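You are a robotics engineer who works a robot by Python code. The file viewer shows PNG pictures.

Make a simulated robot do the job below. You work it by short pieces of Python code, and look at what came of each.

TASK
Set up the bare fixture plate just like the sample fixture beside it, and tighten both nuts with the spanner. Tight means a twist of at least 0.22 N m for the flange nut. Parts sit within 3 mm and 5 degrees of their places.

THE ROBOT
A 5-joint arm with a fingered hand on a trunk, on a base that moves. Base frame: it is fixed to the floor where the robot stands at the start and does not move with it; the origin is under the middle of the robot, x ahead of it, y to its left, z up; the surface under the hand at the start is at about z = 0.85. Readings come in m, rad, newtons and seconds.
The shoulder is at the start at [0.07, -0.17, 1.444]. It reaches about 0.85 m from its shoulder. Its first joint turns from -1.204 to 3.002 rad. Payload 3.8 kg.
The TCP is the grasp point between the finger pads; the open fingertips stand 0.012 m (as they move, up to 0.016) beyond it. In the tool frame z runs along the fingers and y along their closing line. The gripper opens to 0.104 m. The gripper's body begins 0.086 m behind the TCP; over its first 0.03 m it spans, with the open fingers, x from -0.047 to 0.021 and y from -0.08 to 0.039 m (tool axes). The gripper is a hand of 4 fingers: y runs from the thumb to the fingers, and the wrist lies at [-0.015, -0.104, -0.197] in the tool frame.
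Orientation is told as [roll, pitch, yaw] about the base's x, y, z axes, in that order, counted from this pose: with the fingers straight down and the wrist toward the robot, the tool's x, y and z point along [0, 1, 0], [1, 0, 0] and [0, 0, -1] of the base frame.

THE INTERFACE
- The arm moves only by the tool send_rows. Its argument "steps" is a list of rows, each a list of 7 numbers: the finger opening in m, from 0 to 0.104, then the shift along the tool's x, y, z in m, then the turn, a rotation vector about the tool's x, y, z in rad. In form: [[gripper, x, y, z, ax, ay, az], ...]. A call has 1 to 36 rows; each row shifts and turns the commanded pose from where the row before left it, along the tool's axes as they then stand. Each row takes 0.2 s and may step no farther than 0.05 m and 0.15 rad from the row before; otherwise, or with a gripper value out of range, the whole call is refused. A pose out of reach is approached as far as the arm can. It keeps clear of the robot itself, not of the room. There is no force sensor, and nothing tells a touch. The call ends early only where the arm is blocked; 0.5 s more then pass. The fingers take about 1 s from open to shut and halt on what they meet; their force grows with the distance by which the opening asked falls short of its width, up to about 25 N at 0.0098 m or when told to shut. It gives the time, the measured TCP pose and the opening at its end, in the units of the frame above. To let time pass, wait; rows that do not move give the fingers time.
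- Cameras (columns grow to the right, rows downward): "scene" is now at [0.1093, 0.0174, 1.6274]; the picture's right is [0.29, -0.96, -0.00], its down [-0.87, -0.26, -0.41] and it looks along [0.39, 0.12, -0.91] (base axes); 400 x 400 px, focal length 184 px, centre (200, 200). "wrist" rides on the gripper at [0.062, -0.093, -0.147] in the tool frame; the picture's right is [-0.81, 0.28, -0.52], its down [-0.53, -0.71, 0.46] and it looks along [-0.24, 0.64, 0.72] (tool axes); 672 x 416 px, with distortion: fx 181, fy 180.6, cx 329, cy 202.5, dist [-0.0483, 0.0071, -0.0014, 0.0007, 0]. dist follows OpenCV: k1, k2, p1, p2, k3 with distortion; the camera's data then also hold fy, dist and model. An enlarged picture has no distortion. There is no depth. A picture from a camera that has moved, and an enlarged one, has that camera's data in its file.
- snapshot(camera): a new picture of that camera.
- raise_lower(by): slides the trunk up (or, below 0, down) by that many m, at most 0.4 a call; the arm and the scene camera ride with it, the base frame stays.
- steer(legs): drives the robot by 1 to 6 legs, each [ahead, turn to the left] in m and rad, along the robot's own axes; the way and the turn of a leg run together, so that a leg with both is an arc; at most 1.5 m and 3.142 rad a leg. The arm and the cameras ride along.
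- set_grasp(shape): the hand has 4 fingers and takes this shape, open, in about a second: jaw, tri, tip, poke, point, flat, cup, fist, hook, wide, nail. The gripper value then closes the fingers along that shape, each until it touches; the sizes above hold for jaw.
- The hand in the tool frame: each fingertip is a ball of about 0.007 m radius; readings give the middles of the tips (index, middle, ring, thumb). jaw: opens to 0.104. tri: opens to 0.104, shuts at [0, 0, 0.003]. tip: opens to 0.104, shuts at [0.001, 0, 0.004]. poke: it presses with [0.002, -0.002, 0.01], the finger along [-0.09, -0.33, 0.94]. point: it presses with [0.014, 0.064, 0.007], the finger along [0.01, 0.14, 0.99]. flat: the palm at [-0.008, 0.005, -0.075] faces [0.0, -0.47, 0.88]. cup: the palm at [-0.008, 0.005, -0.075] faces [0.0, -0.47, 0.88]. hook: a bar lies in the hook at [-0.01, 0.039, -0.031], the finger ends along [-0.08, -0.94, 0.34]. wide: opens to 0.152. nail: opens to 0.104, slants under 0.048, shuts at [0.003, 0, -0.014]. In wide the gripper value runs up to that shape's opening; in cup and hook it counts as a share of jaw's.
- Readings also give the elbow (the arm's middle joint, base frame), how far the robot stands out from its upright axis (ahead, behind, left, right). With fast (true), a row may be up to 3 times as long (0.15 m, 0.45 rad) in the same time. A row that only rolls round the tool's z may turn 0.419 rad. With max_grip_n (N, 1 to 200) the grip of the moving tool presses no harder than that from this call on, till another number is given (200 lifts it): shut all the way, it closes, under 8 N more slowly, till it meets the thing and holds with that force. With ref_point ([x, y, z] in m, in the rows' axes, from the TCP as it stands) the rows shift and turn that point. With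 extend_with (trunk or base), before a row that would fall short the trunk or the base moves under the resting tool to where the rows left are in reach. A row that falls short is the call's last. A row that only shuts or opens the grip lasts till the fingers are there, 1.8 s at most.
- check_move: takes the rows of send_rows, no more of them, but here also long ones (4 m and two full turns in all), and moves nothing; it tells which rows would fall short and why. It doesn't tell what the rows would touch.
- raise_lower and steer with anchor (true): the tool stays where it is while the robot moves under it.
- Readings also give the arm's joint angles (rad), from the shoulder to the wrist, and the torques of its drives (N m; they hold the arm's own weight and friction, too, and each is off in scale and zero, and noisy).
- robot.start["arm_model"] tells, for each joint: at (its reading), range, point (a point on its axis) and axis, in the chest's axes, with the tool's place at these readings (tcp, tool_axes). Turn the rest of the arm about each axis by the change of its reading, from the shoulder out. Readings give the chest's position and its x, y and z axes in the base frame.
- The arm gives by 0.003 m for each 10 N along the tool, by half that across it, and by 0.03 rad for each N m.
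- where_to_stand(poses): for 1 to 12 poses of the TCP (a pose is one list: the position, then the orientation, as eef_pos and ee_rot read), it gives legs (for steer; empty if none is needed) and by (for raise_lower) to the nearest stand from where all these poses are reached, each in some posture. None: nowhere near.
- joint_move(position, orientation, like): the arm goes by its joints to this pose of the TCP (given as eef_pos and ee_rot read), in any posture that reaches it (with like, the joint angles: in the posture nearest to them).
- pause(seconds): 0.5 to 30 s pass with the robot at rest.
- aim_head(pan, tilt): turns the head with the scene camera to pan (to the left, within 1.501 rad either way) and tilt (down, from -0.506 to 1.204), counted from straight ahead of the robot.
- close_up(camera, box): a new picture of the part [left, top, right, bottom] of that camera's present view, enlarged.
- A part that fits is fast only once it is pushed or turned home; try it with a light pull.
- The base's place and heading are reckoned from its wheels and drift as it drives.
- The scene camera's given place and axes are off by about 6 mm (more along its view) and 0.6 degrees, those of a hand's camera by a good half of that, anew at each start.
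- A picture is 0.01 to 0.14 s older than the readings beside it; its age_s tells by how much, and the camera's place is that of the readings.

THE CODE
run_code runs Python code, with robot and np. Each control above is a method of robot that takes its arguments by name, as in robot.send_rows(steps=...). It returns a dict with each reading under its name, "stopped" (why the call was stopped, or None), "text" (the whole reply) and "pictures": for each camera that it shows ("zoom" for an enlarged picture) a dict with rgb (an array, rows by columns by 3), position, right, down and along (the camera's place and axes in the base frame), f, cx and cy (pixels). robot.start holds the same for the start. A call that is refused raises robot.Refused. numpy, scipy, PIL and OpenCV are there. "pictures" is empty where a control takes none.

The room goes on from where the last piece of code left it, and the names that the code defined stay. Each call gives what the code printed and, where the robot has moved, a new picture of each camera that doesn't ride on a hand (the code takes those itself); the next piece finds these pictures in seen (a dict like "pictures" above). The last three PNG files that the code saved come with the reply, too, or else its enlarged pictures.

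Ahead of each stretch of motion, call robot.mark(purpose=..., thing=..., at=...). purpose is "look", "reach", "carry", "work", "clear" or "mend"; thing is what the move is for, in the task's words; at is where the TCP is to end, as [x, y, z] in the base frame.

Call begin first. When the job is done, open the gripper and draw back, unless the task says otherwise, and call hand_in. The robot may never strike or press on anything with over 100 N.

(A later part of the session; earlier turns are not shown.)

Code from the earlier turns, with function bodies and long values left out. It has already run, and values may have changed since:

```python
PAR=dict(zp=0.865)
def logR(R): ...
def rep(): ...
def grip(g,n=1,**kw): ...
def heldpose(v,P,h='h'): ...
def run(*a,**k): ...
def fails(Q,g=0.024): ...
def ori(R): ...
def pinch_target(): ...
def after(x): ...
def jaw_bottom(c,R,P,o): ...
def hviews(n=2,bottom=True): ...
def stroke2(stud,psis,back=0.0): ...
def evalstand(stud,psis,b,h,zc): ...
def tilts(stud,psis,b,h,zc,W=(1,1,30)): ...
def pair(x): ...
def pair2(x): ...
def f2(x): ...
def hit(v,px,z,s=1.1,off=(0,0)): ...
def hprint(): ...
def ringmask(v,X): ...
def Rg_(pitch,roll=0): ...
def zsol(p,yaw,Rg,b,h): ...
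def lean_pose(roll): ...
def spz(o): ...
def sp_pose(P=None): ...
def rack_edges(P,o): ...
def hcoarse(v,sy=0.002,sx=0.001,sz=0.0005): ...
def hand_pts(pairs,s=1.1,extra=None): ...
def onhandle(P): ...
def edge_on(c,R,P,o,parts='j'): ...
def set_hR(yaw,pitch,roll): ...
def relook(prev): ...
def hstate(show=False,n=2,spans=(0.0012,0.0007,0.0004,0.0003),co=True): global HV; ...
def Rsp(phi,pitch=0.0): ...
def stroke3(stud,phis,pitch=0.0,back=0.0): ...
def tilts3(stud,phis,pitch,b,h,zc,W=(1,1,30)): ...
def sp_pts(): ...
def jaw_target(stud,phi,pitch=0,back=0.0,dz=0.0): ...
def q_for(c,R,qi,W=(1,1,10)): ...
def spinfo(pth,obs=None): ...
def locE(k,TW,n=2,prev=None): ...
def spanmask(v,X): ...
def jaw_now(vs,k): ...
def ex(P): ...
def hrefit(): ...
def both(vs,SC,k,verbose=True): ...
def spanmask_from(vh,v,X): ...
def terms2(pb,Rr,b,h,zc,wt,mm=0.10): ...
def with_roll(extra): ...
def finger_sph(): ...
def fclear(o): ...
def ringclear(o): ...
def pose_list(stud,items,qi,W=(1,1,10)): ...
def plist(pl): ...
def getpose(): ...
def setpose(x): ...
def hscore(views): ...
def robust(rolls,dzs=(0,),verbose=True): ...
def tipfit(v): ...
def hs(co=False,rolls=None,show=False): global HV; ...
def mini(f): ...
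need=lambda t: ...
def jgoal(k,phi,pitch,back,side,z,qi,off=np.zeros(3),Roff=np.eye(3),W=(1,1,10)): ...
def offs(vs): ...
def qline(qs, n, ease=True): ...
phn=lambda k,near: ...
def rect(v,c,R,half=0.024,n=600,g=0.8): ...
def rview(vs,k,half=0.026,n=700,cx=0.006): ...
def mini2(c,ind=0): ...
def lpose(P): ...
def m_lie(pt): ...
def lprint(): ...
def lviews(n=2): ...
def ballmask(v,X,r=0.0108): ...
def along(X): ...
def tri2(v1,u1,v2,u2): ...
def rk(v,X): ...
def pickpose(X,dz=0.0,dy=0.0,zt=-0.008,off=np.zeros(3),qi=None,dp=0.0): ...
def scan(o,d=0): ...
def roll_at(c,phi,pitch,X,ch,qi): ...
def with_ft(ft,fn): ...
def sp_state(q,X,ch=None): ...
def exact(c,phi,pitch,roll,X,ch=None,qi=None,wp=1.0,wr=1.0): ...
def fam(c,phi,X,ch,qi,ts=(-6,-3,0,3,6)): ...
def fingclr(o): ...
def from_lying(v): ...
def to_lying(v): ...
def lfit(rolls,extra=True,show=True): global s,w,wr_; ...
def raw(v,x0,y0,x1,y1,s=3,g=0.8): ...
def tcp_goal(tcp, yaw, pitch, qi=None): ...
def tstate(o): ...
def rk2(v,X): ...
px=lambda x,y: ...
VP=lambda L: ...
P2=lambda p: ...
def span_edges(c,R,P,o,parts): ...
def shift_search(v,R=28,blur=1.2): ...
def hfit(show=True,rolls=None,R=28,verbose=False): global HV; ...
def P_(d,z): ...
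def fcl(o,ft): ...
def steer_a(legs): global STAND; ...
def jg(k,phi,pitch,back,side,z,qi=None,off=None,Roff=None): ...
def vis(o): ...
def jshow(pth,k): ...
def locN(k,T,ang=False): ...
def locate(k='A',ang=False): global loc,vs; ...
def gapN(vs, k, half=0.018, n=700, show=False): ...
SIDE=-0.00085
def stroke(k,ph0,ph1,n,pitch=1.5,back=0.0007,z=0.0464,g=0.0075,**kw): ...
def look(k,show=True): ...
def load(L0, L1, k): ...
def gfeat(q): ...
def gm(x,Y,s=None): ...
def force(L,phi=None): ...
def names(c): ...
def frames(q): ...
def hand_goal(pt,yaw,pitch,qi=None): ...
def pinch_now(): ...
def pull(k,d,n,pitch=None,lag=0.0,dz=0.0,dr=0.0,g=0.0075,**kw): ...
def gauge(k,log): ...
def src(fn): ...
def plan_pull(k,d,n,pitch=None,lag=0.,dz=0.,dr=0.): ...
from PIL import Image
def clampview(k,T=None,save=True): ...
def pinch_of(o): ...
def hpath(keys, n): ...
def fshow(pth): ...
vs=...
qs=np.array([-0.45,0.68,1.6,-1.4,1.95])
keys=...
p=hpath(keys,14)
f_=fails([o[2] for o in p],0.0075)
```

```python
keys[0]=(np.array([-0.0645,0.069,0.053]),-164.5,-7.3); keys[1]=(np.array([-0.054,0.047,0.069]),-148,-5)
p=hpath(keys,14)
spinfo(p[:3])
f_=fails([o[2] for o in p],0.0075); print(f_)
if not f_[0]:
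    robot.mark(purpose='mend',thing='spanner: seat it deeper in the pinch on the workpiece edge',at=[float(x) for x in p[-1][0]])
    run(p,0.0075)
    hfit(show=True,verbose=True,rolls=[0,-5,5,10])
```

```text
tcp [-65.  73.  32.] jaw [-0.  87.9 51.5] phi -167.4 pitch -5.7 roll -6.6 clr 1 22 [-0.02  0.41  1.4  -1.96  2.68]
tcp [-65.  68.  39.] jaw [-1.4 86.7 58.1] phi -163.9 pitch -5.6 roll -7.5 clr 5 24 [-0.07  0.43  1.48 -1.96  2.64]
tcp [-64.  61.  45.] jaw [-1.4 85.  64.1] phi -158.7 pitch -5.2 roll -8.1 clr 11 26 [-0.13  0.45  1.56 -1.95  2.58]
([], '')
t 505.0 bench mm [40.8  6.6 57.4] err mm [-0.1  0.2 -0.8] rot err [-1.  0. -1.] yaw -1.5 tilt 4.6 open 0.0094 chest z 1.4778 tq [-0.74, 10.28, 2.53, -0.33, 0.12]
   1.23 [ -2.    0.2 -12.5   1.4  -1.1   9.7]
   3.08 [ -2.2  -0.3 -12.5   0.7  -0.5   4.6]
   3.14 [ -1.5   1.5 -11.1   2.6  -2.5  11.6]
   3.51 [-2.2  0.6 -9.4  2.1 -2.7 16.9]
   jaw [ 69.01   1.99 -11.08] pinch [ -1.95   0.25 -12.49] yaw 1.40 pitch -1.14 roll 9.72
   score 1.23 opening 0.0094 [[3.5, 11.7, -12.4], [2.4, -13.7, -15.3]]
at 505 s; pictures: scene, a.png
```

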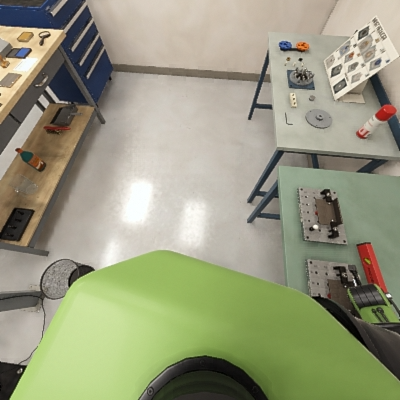

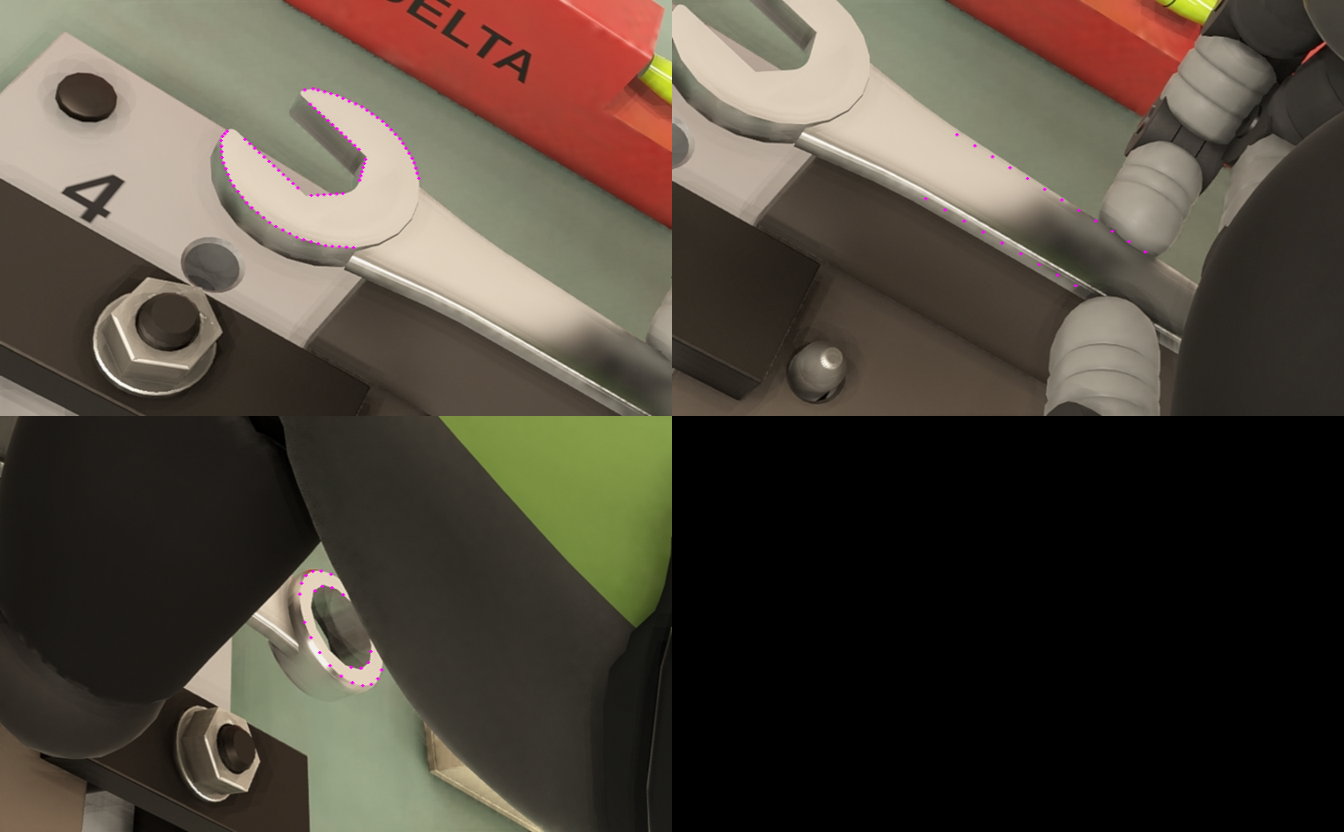

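```python
def spstate(vs,xs=(0,0.017,0.066,0.125,0.1512)):
    c,R=heldpose(vs[0],PAR)
    print('phi %.1f pitch %.1f roll %.1f'%(np.degrees(np.arctan2(R[1,0],R[0,0])),np.degrees(np.arcsin(R[2,0])),np.degrees(np.arcsin(R[2,1]))), [((c+R[:,0]*x)*1e3).round(1).tolist() for x in xs])
    return c,R
vs=locate('A',ang=True); jaw_now(vs,'A'); c,R=spstate(vs); OFF=offs(vs); print(OFF[0]*1e3, pinch_now())
```

```text
views [(93, 0.44), (10, 1.89), (52, 0.88), (73, 0.43)]
kAa=-659.97(14.25)
jaw from nut: back -3.12 side 23.47 z 65.49 | phi -93.14 nut -37.81 nut-jaw -19.83 pitch 3.7 roll -5.8 | vision-reading [-1.  -0.4  0.1]
phi -93.1 pitch 3.7 roll -5.8 [[43.1, 75.6, 65.5], [42.1, 58.7, 66.6], [39.5, 9.8, 69.7], [36.2, -48.9, 73.5], [34.8, -75.1, 75.2]]
[-0.8069  0.114  -0.9832] [0.0399 0.0098 0.0726]
at 505 s; pictures: 4300_zoom.png, 4301_zoom.png, 4302_zoom.png
```

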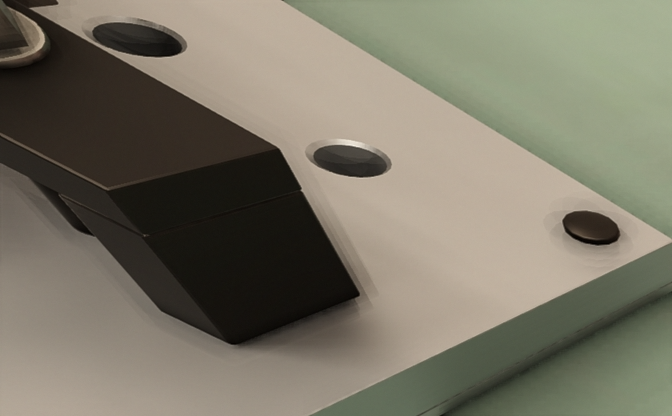

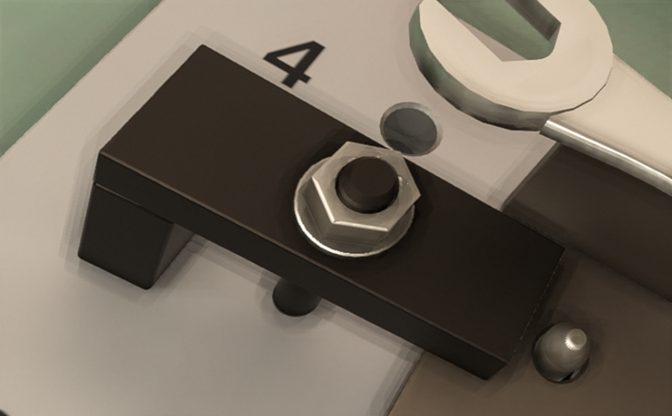

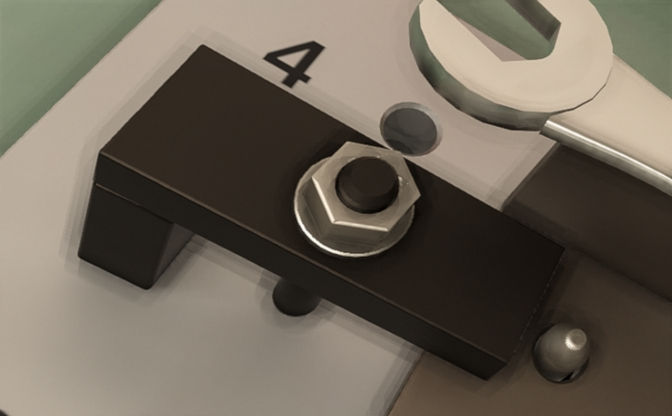

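```python
pn=pinch_now()
p=hpath([(pn+[0,0.001,-0.0055],-88.8,-0.5),(pn+[0,0.001,-0.0088],-88.6,3.5)],6)
fshow(p)
f_=fails([o[2] for o in p],0.0075); print(f_)
if not f_[0]:
    robot.mark(purpose='mend',thing='spanner: seat it deeper in the pinch on the workpiece edge',at=[float(x) for x in p[-1][0]])
    run(p,0.0075)
    setpose(np.array([-0.002,0.0,-0.0143,1.0,3.5,5]))
    hfit(show=True,verbose=True,rolls=[0,-4,4])
    vs=locate('A'); spstate(vs)
```

```text
[39.9 10.1 71.4] [-90.7   1.1   3.4] [-0.623  0.85   1.696 -1.149  1.886] [ 4.0272 29.7213 34.108  31.4486]
[39.9 10.5 69.7] [-89.7  -0.    2.9] [-0.638  0.857  1.692 -1.107  1.899] [ 3.6434 27.9692 32.7762 30.3686]
[39.9 10.7 67.9] [-88.9  -0.5   2.6] [-0.643  0.858  1.685 -1.081  1.898] [ 3.548  26.0901 31.3648 29.0853]
[39.9 10.8 66.1] [-88.7  -0.1   2.5] [-0.636  0.852  1.678 -1.081  1.883] [ 2.6221 24.372  30.1073 27.7487]
[39.9 10.8 64.7] [-88.6   1.7   2.7] [-0.614  0.838  1.671 -1.112  1.84 ] [ 2.0764 23.034  29.0834 26.5104]
[39.9 10.8 63.8] [-88.6   3.5   2.9] [-0.593  0.825  1.665 -1.144  1.8  ] [ 1.8185 22.1827 28.4296 25.6917]
([], '')
t 506.6 bench mm [40.9  6.  51.3] err mm [ 0.2 -0.9  1.7] rot err [-1. -1.  2.] yaw 1.6 tilt 4.6 open 0.0093 chest z 1.4778 tq [-1.04, 8.92, 1.83, -0.26, 0.0]
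   1.07 [ -2.    0.2 -13.5   2.1   3.3   6.3]
   1.07 [ -2.    0.2 -13.5   2.1   3.3   6.4]
   3.29 [ -2.   -0.2 -13.3   2.1   3.3   2.1]
   jaw [ 68.87   2.87 -17.53] pinch [ -1.97   0.21 -13.49] yaw 2.15 pitch 3.26 roll 6.34
   score 1.07 opening 0.0093 [[3.5, 11.7, -12.4], [2.4, -13.7, -15.3]]
views [(98, 0.44), (13, 1.99), (52, 0.96), (74, 0.4)]

phi -90.6 pitch 0.2 roll -3.2 [[39.6, 77.2, 63.8], [39.4, 60.2, 63.9], [38.9, 11.2, 64.0], [38.3, -47.8, 64.2], [38.0, -74.0, 64.3]]
at 507 s; pictures: scene, a.png
```

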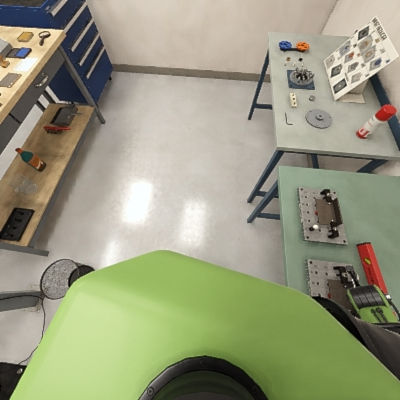

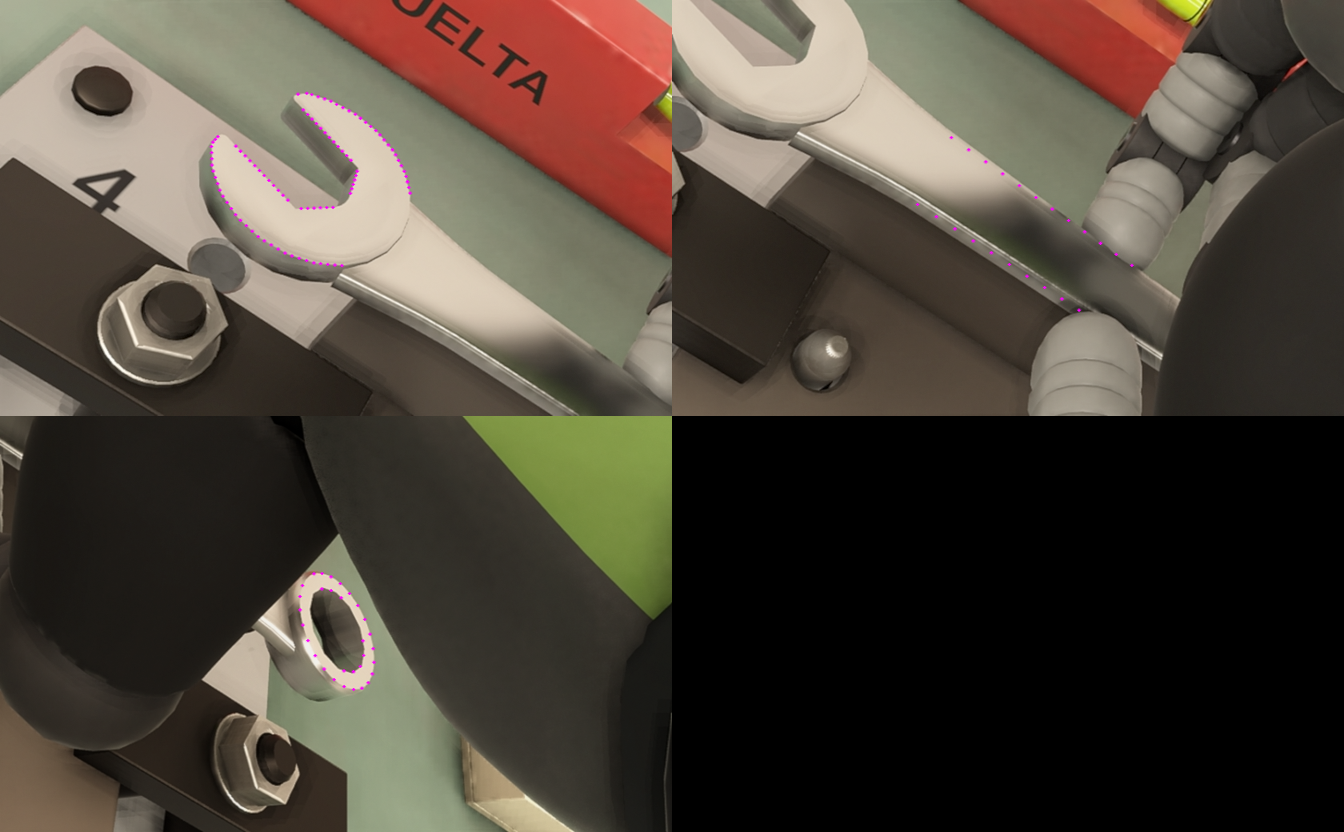

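```python
src(grip)
grip(0.0135)
setpose(np.array([-0.002,0.0,-0.0153,2.0,3.3,3.2]))
hfit(show=True,verbose=True,rolls=[0,-4,4])
vs=locate('A'); spstate(vs); rep()
```

```text
grip : upd robot send_rows () 'steps' g 0 0 0 0 0 0 build_lis build_lis n (*) build_map kw dict_merg call1 call1 =>r, g; CMD 'g' =>; rep call0 pop_top print 'tips' np array|self ST 'fingertips' binary_su call1 1000.0 (*) round|self 1 call1 tolist|self call0 call2 pop_top r return_va
t 507.7 bench mm [41.   5.8 50.9] err mm [ 0.3 -1.3  1.5] rot err [-1. -1.  2.] yaw 1.6 tilt 4.6 open 0.0134 chest z 1.4778 tq [-0.79, 9.58, 2.22, -0.21, 0.08]
tips [[2.4, 13.5, -12.5], [-8.5, -4.2, -49.7], [-24.8, -6.9, -57.9], [2.0, -14.5, -14.9]]
   1.10 [ -1.8  -0.1 -13.8   2.2   3.3   1.6]
   1.10 [ -1.8  -0.1 -13.8   2.2   3.3   1.6]
   3.13 [ -1.6   0.9 -12.8   3.2   2.6   5.7]
   jaw [ 69.     2.58 -17.93] pinch [ -1.83  -0.14 -13.82] yaw 2.20 pitch 3.32 roll 1.59
   score 1.10 opening 0.0134 [[2.4, 13.5, -12.5], [2.0, -14.5, -14.9]]
views [(99, 0.35), (13, 1.83), (53, 0.94), (73, 0.41)]

phi -90.7 pitch 0.2 roll 1.5 [[39.4, 77.2, 63.9], [39.2, 60.2, 63.9], [38.7, 11.2, 64.0], [38.0, -47.8, 64.2], [37.7, -74.0, 64.3]]
t 507.7 bench mm [41.   5.8 50.9] err mm [ 0.3 -1.3  1.5] rot err [-1. -1.  2.] yaw 1.6 tilt 4.6 open 0.0134 chest z 1.4778 tq [-0.79, 9.58, 2.22, -0.21, 0.08]
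at 508 s; pictures: scene, a.png
```

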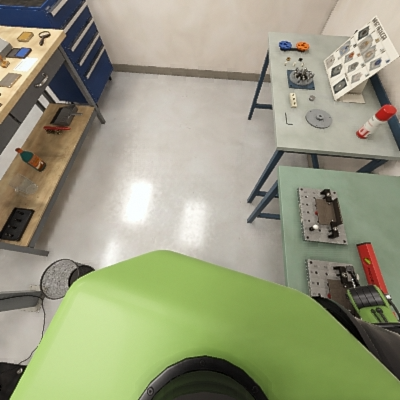

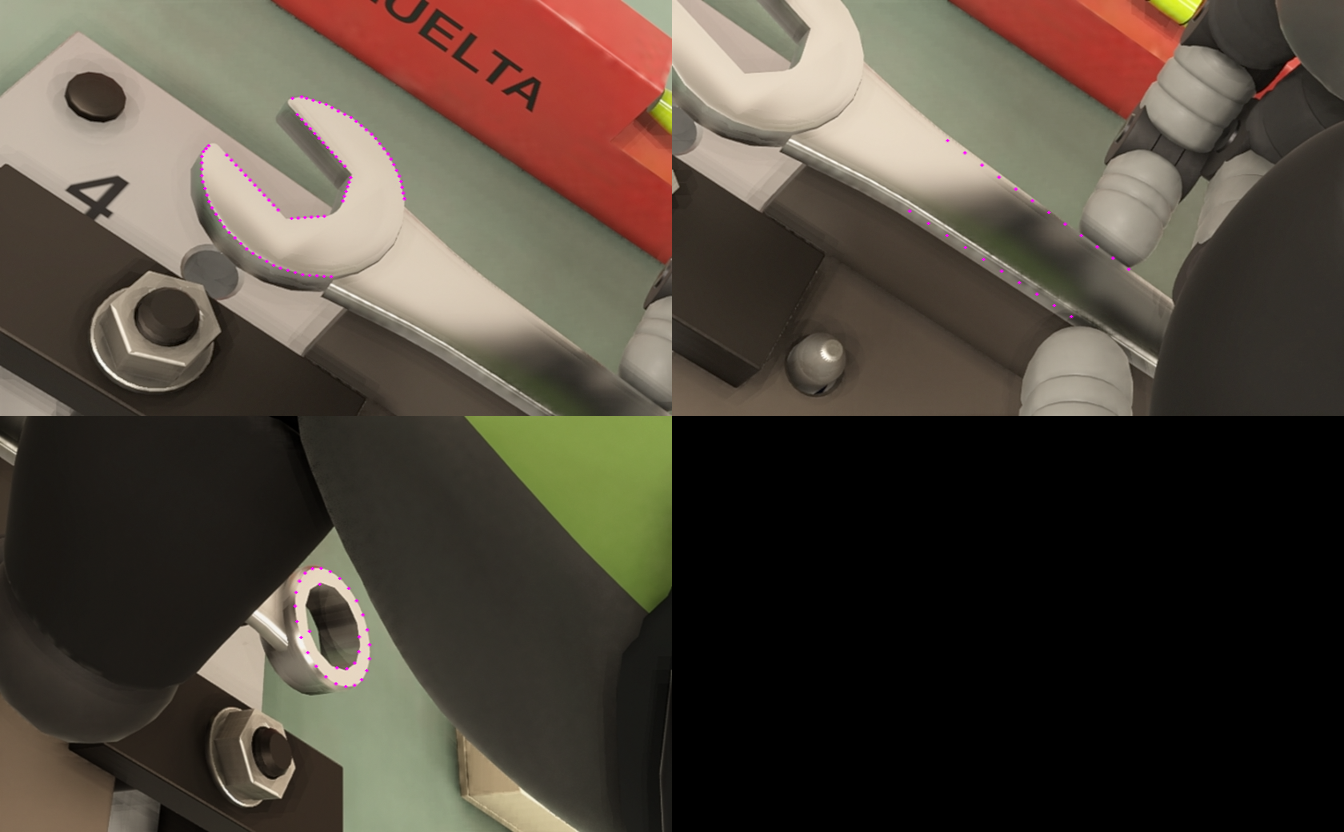

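```python
pn=pinch_now()
p=hpath([(pn+[-0.0003,0.0,-0.0016],-88.8,4.0)],1)
fshow(p)
f_=fails([o[2] for o in p],0.0135); print(f_)
if not f_[0]:
    run(p,0.0135)
    x=getpose().copy(); x[2]-=0.0014; x[4]+=0.5; setpose(x)
    hfit(show=False,verbose=True,rolls=[0,-2,2])
    vs=locate('A'); spstate(vs)
```

```text
[39.6 10.9 62.1] [-88.8   4.    2.8] [-0.582  0.817  1.657 -1.152  1.786] [ 3.0164 20.6133 27.114  23.376 ]
([], '')
t 508.2 bench mm [40.9  7.4 48.9] err mm [0.5 0.5 1. ] rot err [ 0. -1.  6.] yaw 1.7 tilt 4.9 open 0.0135 chest z 1.4778 tq [-0.74, 9.44, 1.93, -0.29, 0.02]
   1.10 [ -2.3   0.  -15.8   2.3   3.8   1.5]
   1.10 [ -2.3   0.  -15.8   2.3   3.7   1.5]
   1.10 [ -2.3   0.  -15.8   2.3   3.8   1.5]
   jaw [ 68.53   2.88 -20.43] pinch [ -2.26   0.03 -15.78] yaw 2.30 pitch 3.75 roll 1.47
   score 1.10 opening 0.0135 [[2.4, 13.5, -12.5], [2.0, -14.5, -14.9]]
views [(96, 0.44), (13, 2.09), (52, 1.07), (75, 0.43)]

phi -90.7 pitch 0.2 roll 1.6 [[39.7, 77.2, 63.9], [39.5, 60.2, 63.9], [38.9, 11.2, 64.1], [38.2, -47.8, 64.2], [37.9, -74.0, 64.3]]
at 508 s; pictures: scene, 4369_zoom.png, 4370_zoom.png, 4371_zoom.png
```

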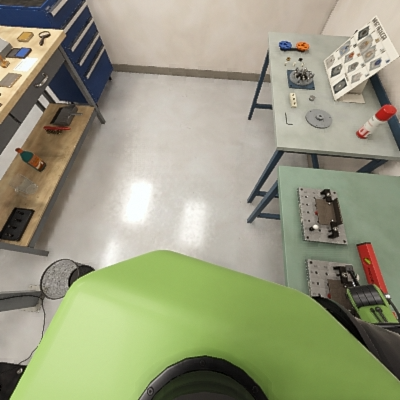

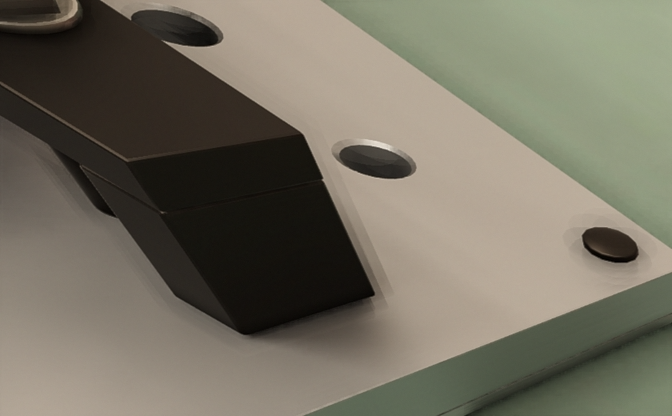

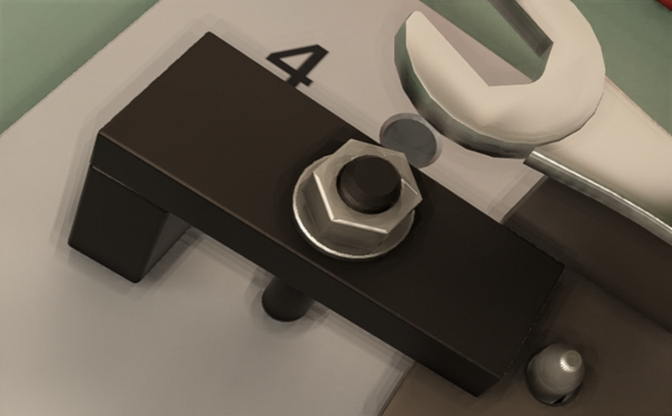

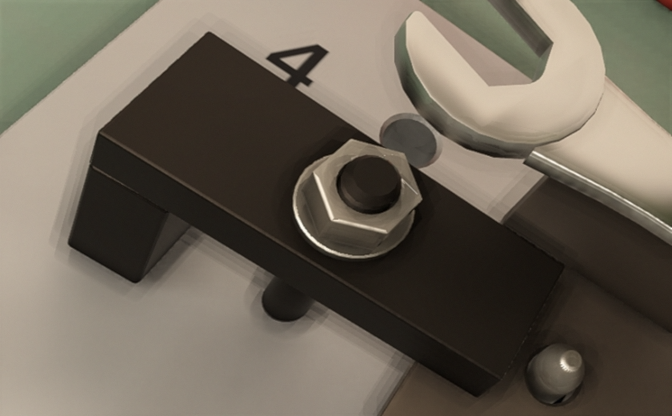

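```python
grip(0.0075,max_grip_n=3)
hfit(show=True,verbose=True,rolls=[0,-4,4])
vs=locate('A'); spstate(vs); OFF=offs(vs)
```

```text
t 509.2 bench mm [41.1  7.  48.8] err mm [0.8 0.1 0.9] rot err [ 0. -1.  6.] yaw 1.7 tilt 4.9 open 0.0112 chest z 1.4778 tq [-0.81, 9.55, 2.2, -0.25, 0.05]
tips [[2.5, 12.4, -14.3], [-9.0, -2.7, -53.7], [-25.0, -5.7, -59.4], [1.6, -13.6, -14.4]]
   1.05 [ -2.    0.9 -16.    2.    3.9   4.2]
   2.96 [ -2.1  -0.3 -17.3   1.1   4.8   3. ]
   3.10 [ -2.1  -0.8 -17.1   1.1   4.8  -1.4]
   jaw [ 68.77   3.34 -20.76] pinch [ -2.03   0.91 -15.97] yaw 1.96 pitch 3.87 roll 4.18
   score 1.05 opening 0.0112 [[2.5, 12.4, -14.3], [1.6, -13.6, -14.4]]
views [(95, 0.42), (13, 1.87), (53, 0.92), (75, 0.41)]

phi -90.4 pitch 0.1 roll -1.2 [[40.4, 77.1, 63.9], [40.3, 60.1, 64.0], [39.9, 11.1, 64.0], [39.5, -47.9, 64.1], [39.3, -74.1, 64.2]]
at 509 s; pictures: scene, a.png
```

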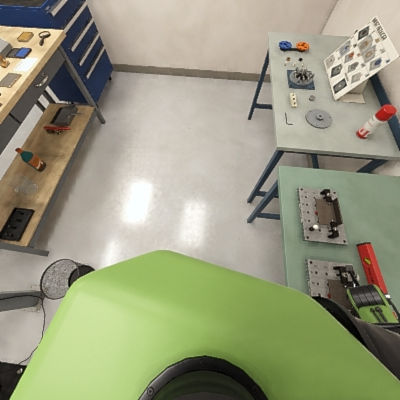

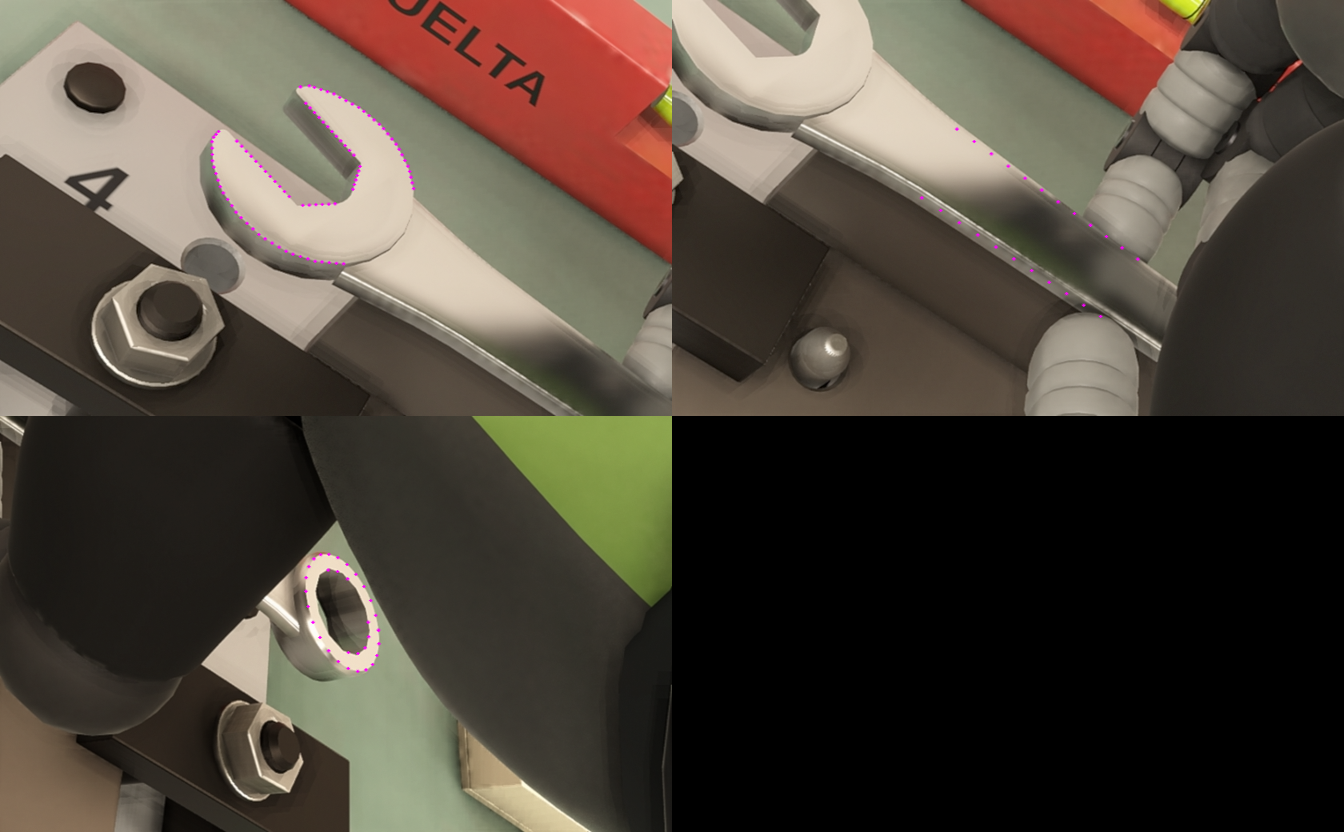

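```python
PAR['kAa']=np.radians(-38.3); PH=phn('A',-114); print(PH)
og=jg('A',PH,2.5,0.0012,SIDE,0.0565,qi=np.array([-0.4,0.65,1.67,-1.5,2.0])); png=pinch_of(og); ag=tstate(og)[1]; print(png,ag)
pn=pinch_now()
p=hpath([(pn+[0,0.0005,0.007],-88.9,4.2),(np.array([0.037,0.012,0.0755]),-91,4.6),(np.array([0.015,0.017,0.0745]),-103,5.6),(np.array([png[0]+0.003,png[1]-0.0005,0.066]),ag[0]+1.5,ag[1]),(png,ag[0],ag[1])],11)
fshow(p); jshow(p,'A')
f_=fails([o[2] for o in p],0.0075); print(f_)
```

```text
-113.45788734623196
[-0.0083  0.0192  0.0575] [-111.7845    6.3968    1.8805]
[39.5 11.2 66.2] [-88.8   4.1   3.1] [-0.589  0.826  1.673 -1.166  1.794] [ 3.8593 24.2869 29.7655 26.6117]
[39.1 11.6 71.9] [-89.3   4.3   3.6] [-0.595  0.835  1.695 -1.194  1.806] [ 5.0873 29.8976 33.5952 30.6237]
[36.  12.3 75.5] [-91.7   4.7   4.1] [-0.579  0.825  1.711 -1.253  1.819] [ 6.6976 33.4494 35.6675 31.8296]
[30.2 13.8 75.3] [-95.3   5.    4.1] [-0.546  0.797  1.715 -1.322  1.829] [ 6.3371 33.3047 34.2563 29.4553]
[22.3 15.7 75. ] [-99.6   5.3   4. ] [-0.508  0.763  1.718 -1.401  1.844] [ 8.8143 32.9754 33.1613 27.7279]
[14.4 17.1 74.4] [-103.2    5.6    3.8] [-0.477  0.735  1.72  -1.468  1.861] [10.382  32.475  33.1519 27.4781]
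[ 6.6 17.8 72.7] [-106.1    6.     3.5] [-0.453  0.709  1.72  -1.518  1.873] [ 9.6469 30.8204 33.4424 24.5735]
[-0.6 18.2 69.7] [-108.5    6.3    3. ] [-0.432  0.685  1.714 -1.553  1.884] [ 9.5885 27.8665 32.1141 20.3442]
[-5.1 18.6 66.2] [-110.2    6.4    2.6] [-0.417  0.667  1.704 -1.571  1.893] [10.3846 24.4603 30.23   15.7401]
[-7.3 18.9 61.8] [-111.2    6.4    2.2] [-0.406  0.654  1.688 -1.572  1.898] [10.2641 20.1316 27.5739 10.9173]
[-8.3 19.2 57.5] [-111.8    6.4    1.9] [-0.397  0.645  1.671 -1.566  1.9  ] [ 9.1453 15.8585 25.0234  6.5361]
back -3.0 side 20.5 z 67.9 phi -90.4 pitch 0.2 roll -0.8 jawtilt -0.8 | ring bottom 61.7, 99 from ball | finger flange 3.1 other 24.3 [-0.59  0.83  1.67 -1.17  1.79]
back -3.6 side 20.5 z 73.4 phi -90.9 pitch 0.4 roll -0.3 jawtilt -0.2 | ring bottom 67.7, 98 from ball | finger flange 4.5 other 29.9 [-0.59  0.83  1.69 -1.19  1.81]
back -4.8 side 19.8 z 76.5 phi -93.3 pitch 0.8 roll 0.1 jawtilt 0.3 | ring bottom 71.9, 92 from ball | finger flange 6.5 other 33.4 [-0.58  0.82  1.71 -1.25  1.82]
back -6.5 side 17.4 z 76.0 phi -96.8 pitch 1.1 roll 0.2 jawtilt 0.5 | ring bottom 72.2, 81 from ball | finger flange 6.3 other 33.3 [-0.55  0.8   1.72 -1.32  1.83]
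back -7.4 side 13.7 z 75.3 phi -101.1 pitch 1.4 roll 0.1 jawtilt 0.4 | ring bottom 72.3, 67 from ball | finger flange 9.1 other 33.0 [-0.51  0.76  1.72 -1.4   1.84]
back -6.7 side 9.8 z 74.4 phi -104.8 pitch 1.7 roll -0.1 jawtilt 0.4 | ring bottom 72.2, 55 from ball | finger flange 10.6 other 32.5 [-0.48  0.73  1.72 -1.47  1.86]
back -4.4 side 5.8 z 72.3 phi -107.7 pitch 2.0 roll -0.4 jawtilt 0.1 | ring bottom 71.0, 44 from ball | finger flange 9.8 other 30.8 [-0.45  0.71  1.72 -1.52  1.87]
back -1.7 side 2.1 z 68.9 phi -110.1 pitch 2.3 roll -0.9 jawtilt -0.2 | ring bottom 68.4, 35 from ball | finger flange 10.0 other 27.8 [-0.43  0.68  1.71 -1.55  1.88]
back 0.1 side 0.1 z 65.2 phi -111.8 pitch 2.5 roll -1.2 jawtilt -0.6 | ring bottom 65.1, 30 from ball | finger flange 11.0 other 24.4 [-0.42  0.67  1.7  -1.57  1.89]
back 0.9 side -0.6 z 60.8 phi -112.9 pitch 2.5 roll -1.6 jawtilt -0.9 | ring bottom 60.7, 28 from ball | finger flange 11.0 other 20.1 [-0.41  0.65  1.69 -1.57  1.9 ]
back 1.2 side -0.8 z 56.5 phi -113.5 pitch 2.5 roll -2.0 jawtilt -1.3 | ring bottom 56.4, 28 from ball | finger flange 9.9 other 15.8 [-0.4   0.64  1.67 -1.57  1.9 ]
([], '')
at 509 s; pictures: scene
```

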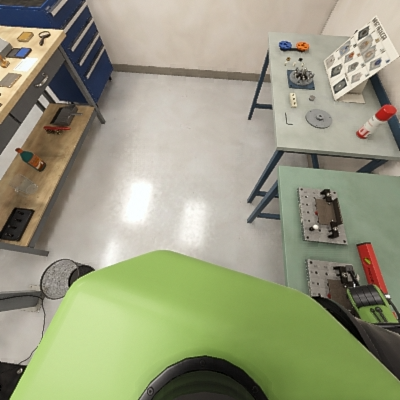

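```python
robot.mark(purpose='work',thing='first flange nut: set the spanner on for a second bite',at=[float(x) for x in p[-1][0]])
run(p,0.0075)
vs=look('A'); OFF=offs(vs)
```

```text
t 511.9 bench mm [-9.1 13.8 42.9] err mm [ 0.4 -1.  -0.6] rot err [ 1.  1. -3.] yaw -21.8 tilt 6.6 open 0.0111 chest z 1.4778 tq [0.83, 8.79, 2.81, -0.4, 0.12]
   jaw [ 67.27   4.86 -19.94] pinch [ -3.45   2.35 -14.13] yaw 2.03 pitch 4.68 roll 2.34
   score 3.82 opening 0.0111 [[2.5, 12.4, -14.3], [2.0, -13.2, -16.4]]
views [(111, 0.34), (9, 1.11), (30, 0.95), (16, 0.41)]
kAa=-678.40(37.28)
jaw from nut: back 2.62 side 1.25 z 55.27 | phi -113.83 nut -38.87 nut-jaw -0.20 pitch 1.7 roll -0.1 | vision-reading [-1.5  0.8 -0.1]
at 512 s; pictures: scene, r.png
```

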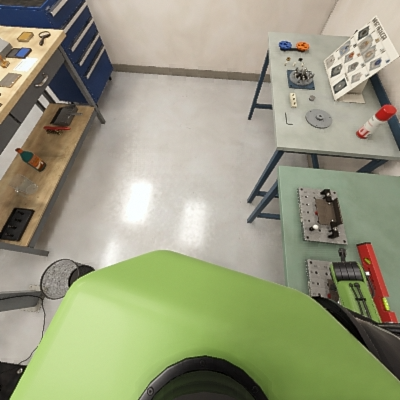

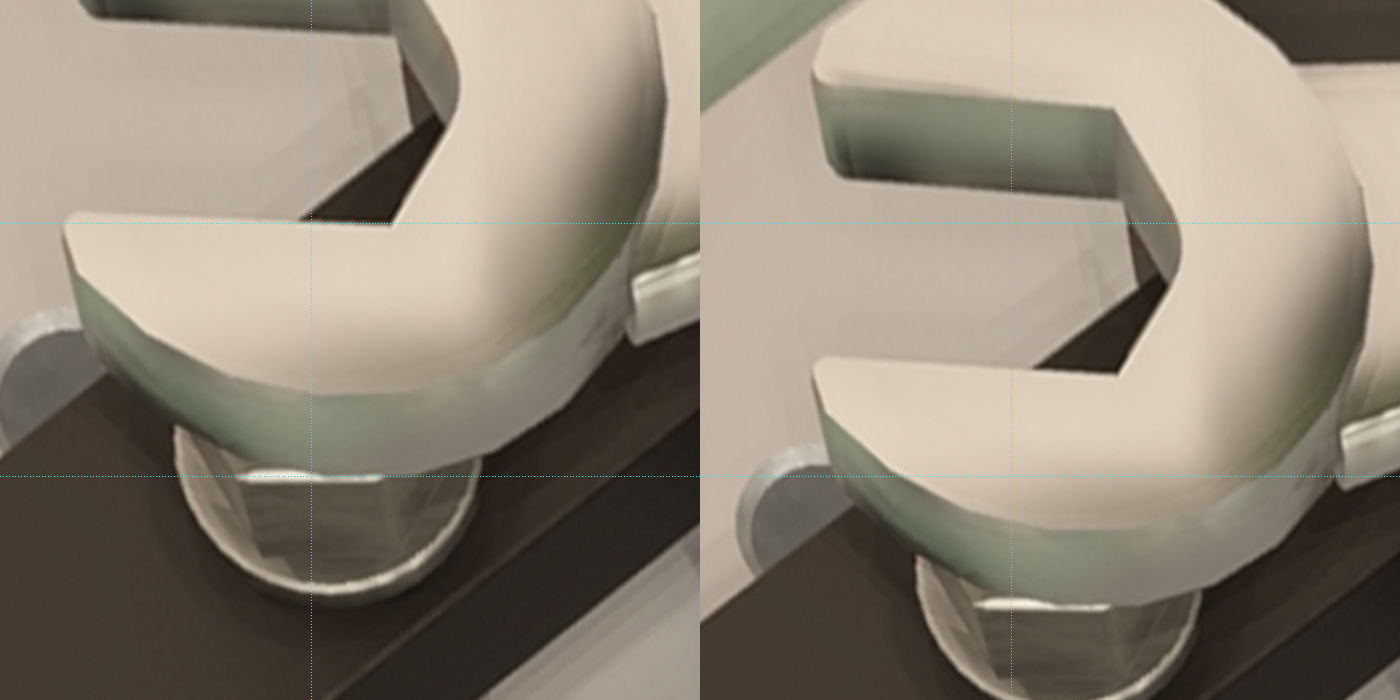

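```python
PAR['kAa']=np.radians(-38.3)
setpose(np.array([-0.002,0.0008,-0.0157,3.0,7.5,4.2]))
hfit(show=True,verbose=True,R=45,rolls=[0,-4,4])
vs=locate('A'); jaw_now(vs,'A')
```

```text
1.32 [ -2.2   0.8 -15.4   1.1  11.4   4. ]
   2.42 [ -2.3  -0.3 -15.1   2.7  10.9   3.8]
   3.38 [ -1.8   1.7 -13.3   4.4   9.2   6.2]
   jaw [ 67.4    2.2  -29.49] pinch [ -2.19   0.84 -15.42] yaw 1.11 pitch 11.35 roll 3.92
   score 1.32 opening 0.0111 [[2.5, 12.4, -14.3], [2.0, -13.2, -16.4]]
views [(111, 0.35), (9, 1.12), (30, 0.88), (17, 0.47)]

jaw from nut: back 2.34 side -1.99 z 64.65 | phi -112.67 nut -38.30 nut-jaw -0.79 pitch -5.0 roll -1.9 | vision-reading [-1.5  0.8 -0.1]
at 512 s; pictures: a.png
```

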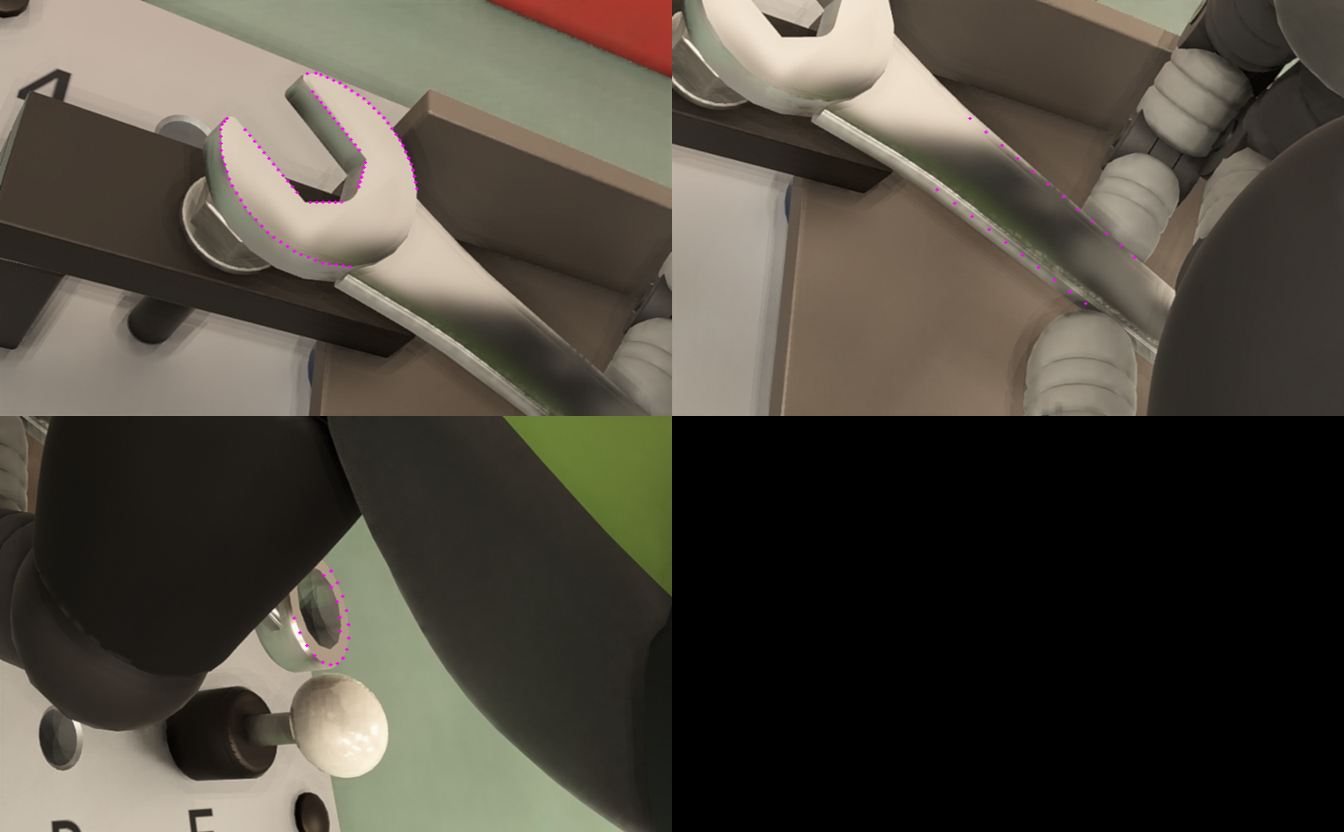

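```python
OFF=offs(vs); PH=phn('A',-114)
og=jg('A',PH,1.0,0.0012,SIDE,0.0535); png=pinch_of(og); ag=tstate(og)[1]; print(png,ag)
p=hpath([(png,ag[0],ag[1])],4)
jshow(p,'A')
f_=fails([o[2] for o in p],0.0075); print(f_)
if not f_[0]:
    robot.mark(purpose='work',thing='first flange nut: set the spanner on for a second bite',at=[float(x) for x in p[-1][0]])
    run(p,0.0075,max_grip_n=4)
    hfit(show=False,verbose=True,R=45,rolls=[0,-4,4]); vs=locate('A'); jaw_now(vs,'A'); rview(vs,'A'); OFF=offs(vs)
```

```text
[-0.0075  0.0192  0.0534] [-112.589    12.4355    1.9552]
back 2.1 side -1.8 z 62.4 phi -112.8 pitch -3.8 roll -1.8 jawtilt -2.7 | ring bottom 45.6, 28 from ball | finger flange 9.1 other 15.7 [-0.38  0.64  1.66 -1.58  1.88]
back 1.7 side -1.5 z 59.1 phi -113.0 pitch -2.0 roll -1.7 jawtilt -2.2 | ring bottom 47.1, 28 from ball | finger flange 8.2 other 14.5 [-0.36  0.63  1.64 -1.61  1.85]
back 1.4 side -1.1 z 55.8 phi -113.3 pitch -0.2 roll -1.7 jawtilt -1.7 | ring bottom 48.5, 28 from ball | finger flange 7.3 other 13.4 [-0.34  0.62  1.61 -1.63  1.82]
back 1.2 side -0.8 z 53.5 phi -113.5 pitch 1.0 roll -1.7 jawtilt -1.4 | ring bottom 49.4, 28 from ball | finger flange 6.8 other 12.6 [-0.32  0.62  1.6  -1.64  1.8 ]
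([], '')
t 513.1 bench mm [-9.4 13.8 39.7] err mm [-0.1  0.3 -0.2] rot err [-3. -2.  1.] yaw -22.3 tilt 12.8 open 0.007 chest z 1.4778 tq [0.8, 9.5, 3.32, -0.35, 0.09]
   3.77 [-4.2  0.7 -1.8  5.3  8.9  8.9]
   3.95 [-1.7 -1.2 -7.7  5.6 10.9  1. ]
   3.99 [-0.2 -0.7 -5.   6.6  8.5  6.1]
   jaw [ 65.68   7.17 -12.71] pinch [-4.18  0.7  -1.78] yaw 5.29 pitch 8.82 roll 8.81
   score 3.77 opening 0.007 [[4.7, 8.7, -13.9], [2.4, -9.9, -15.6]]
views [(110, 0.56), (11, 1.3), (16, 0.45), (62, 0.57)]

jaw from nut: back 3.50 side 5.93 z 37.79 | phi -117.53 nut -38.30 nut-jaw 4.07 pitch 3.5 roll -5.7 | vision-reading [-0.7  0.3 -0.2]
at 513 s; pictures: scene, r.png
```

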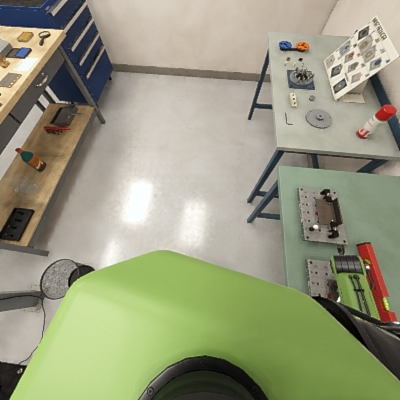

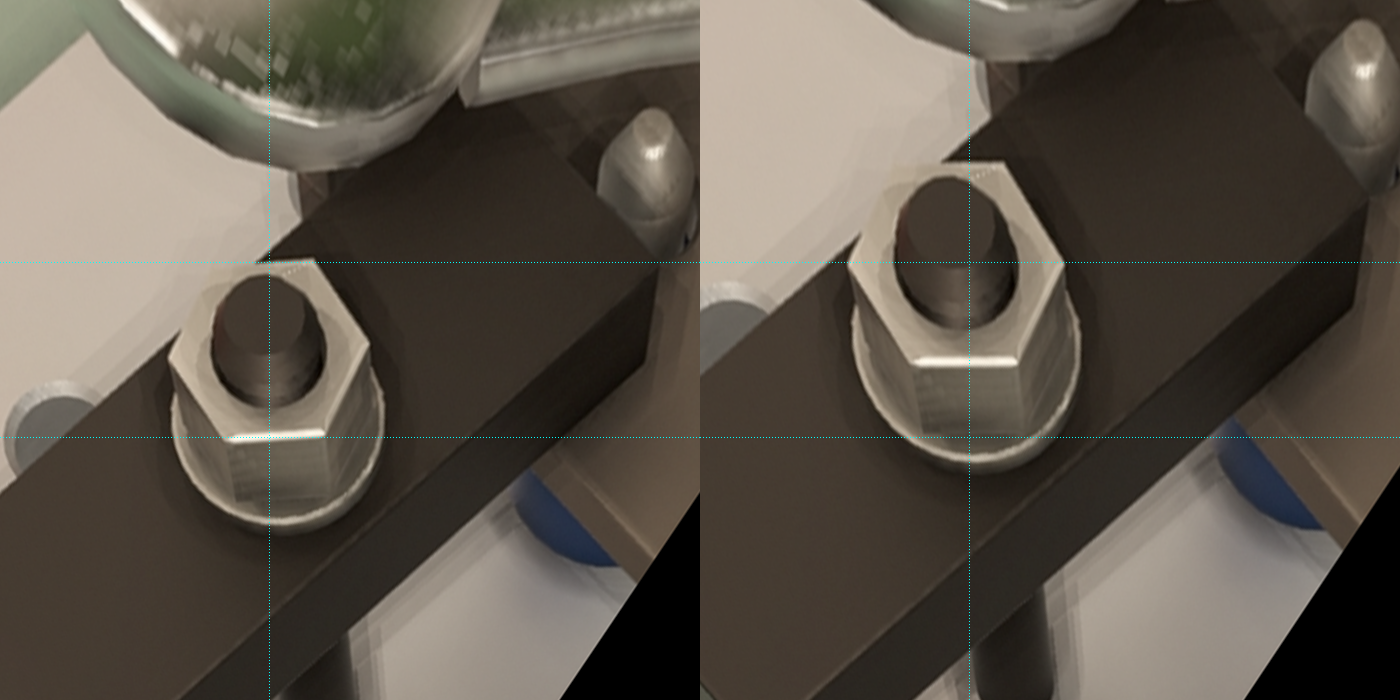

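```python
r=robot.snapshot(camera='wrist')
Image.fromarray(r['pictures']['wrist']['rgb']).resize((1344,832)).save('w.png')
z=robot.close_up(camera='wrist',box=[220,150,440,310]); Image.fromarray(z['pictures']['zoom']['rgb']).resize((1344,832)).save('z.png')
print(r['time'], r['opening'], r['fingertips'])
```

```text
Traceback (most recent call last):
  File "code442", line 4, in <module>
    print(r['time'], r['opening'], r['fingertips'])
          ~^^^^^^^^
KeyError: 'time'
at 513 s; pictures: w.png, z.png
```

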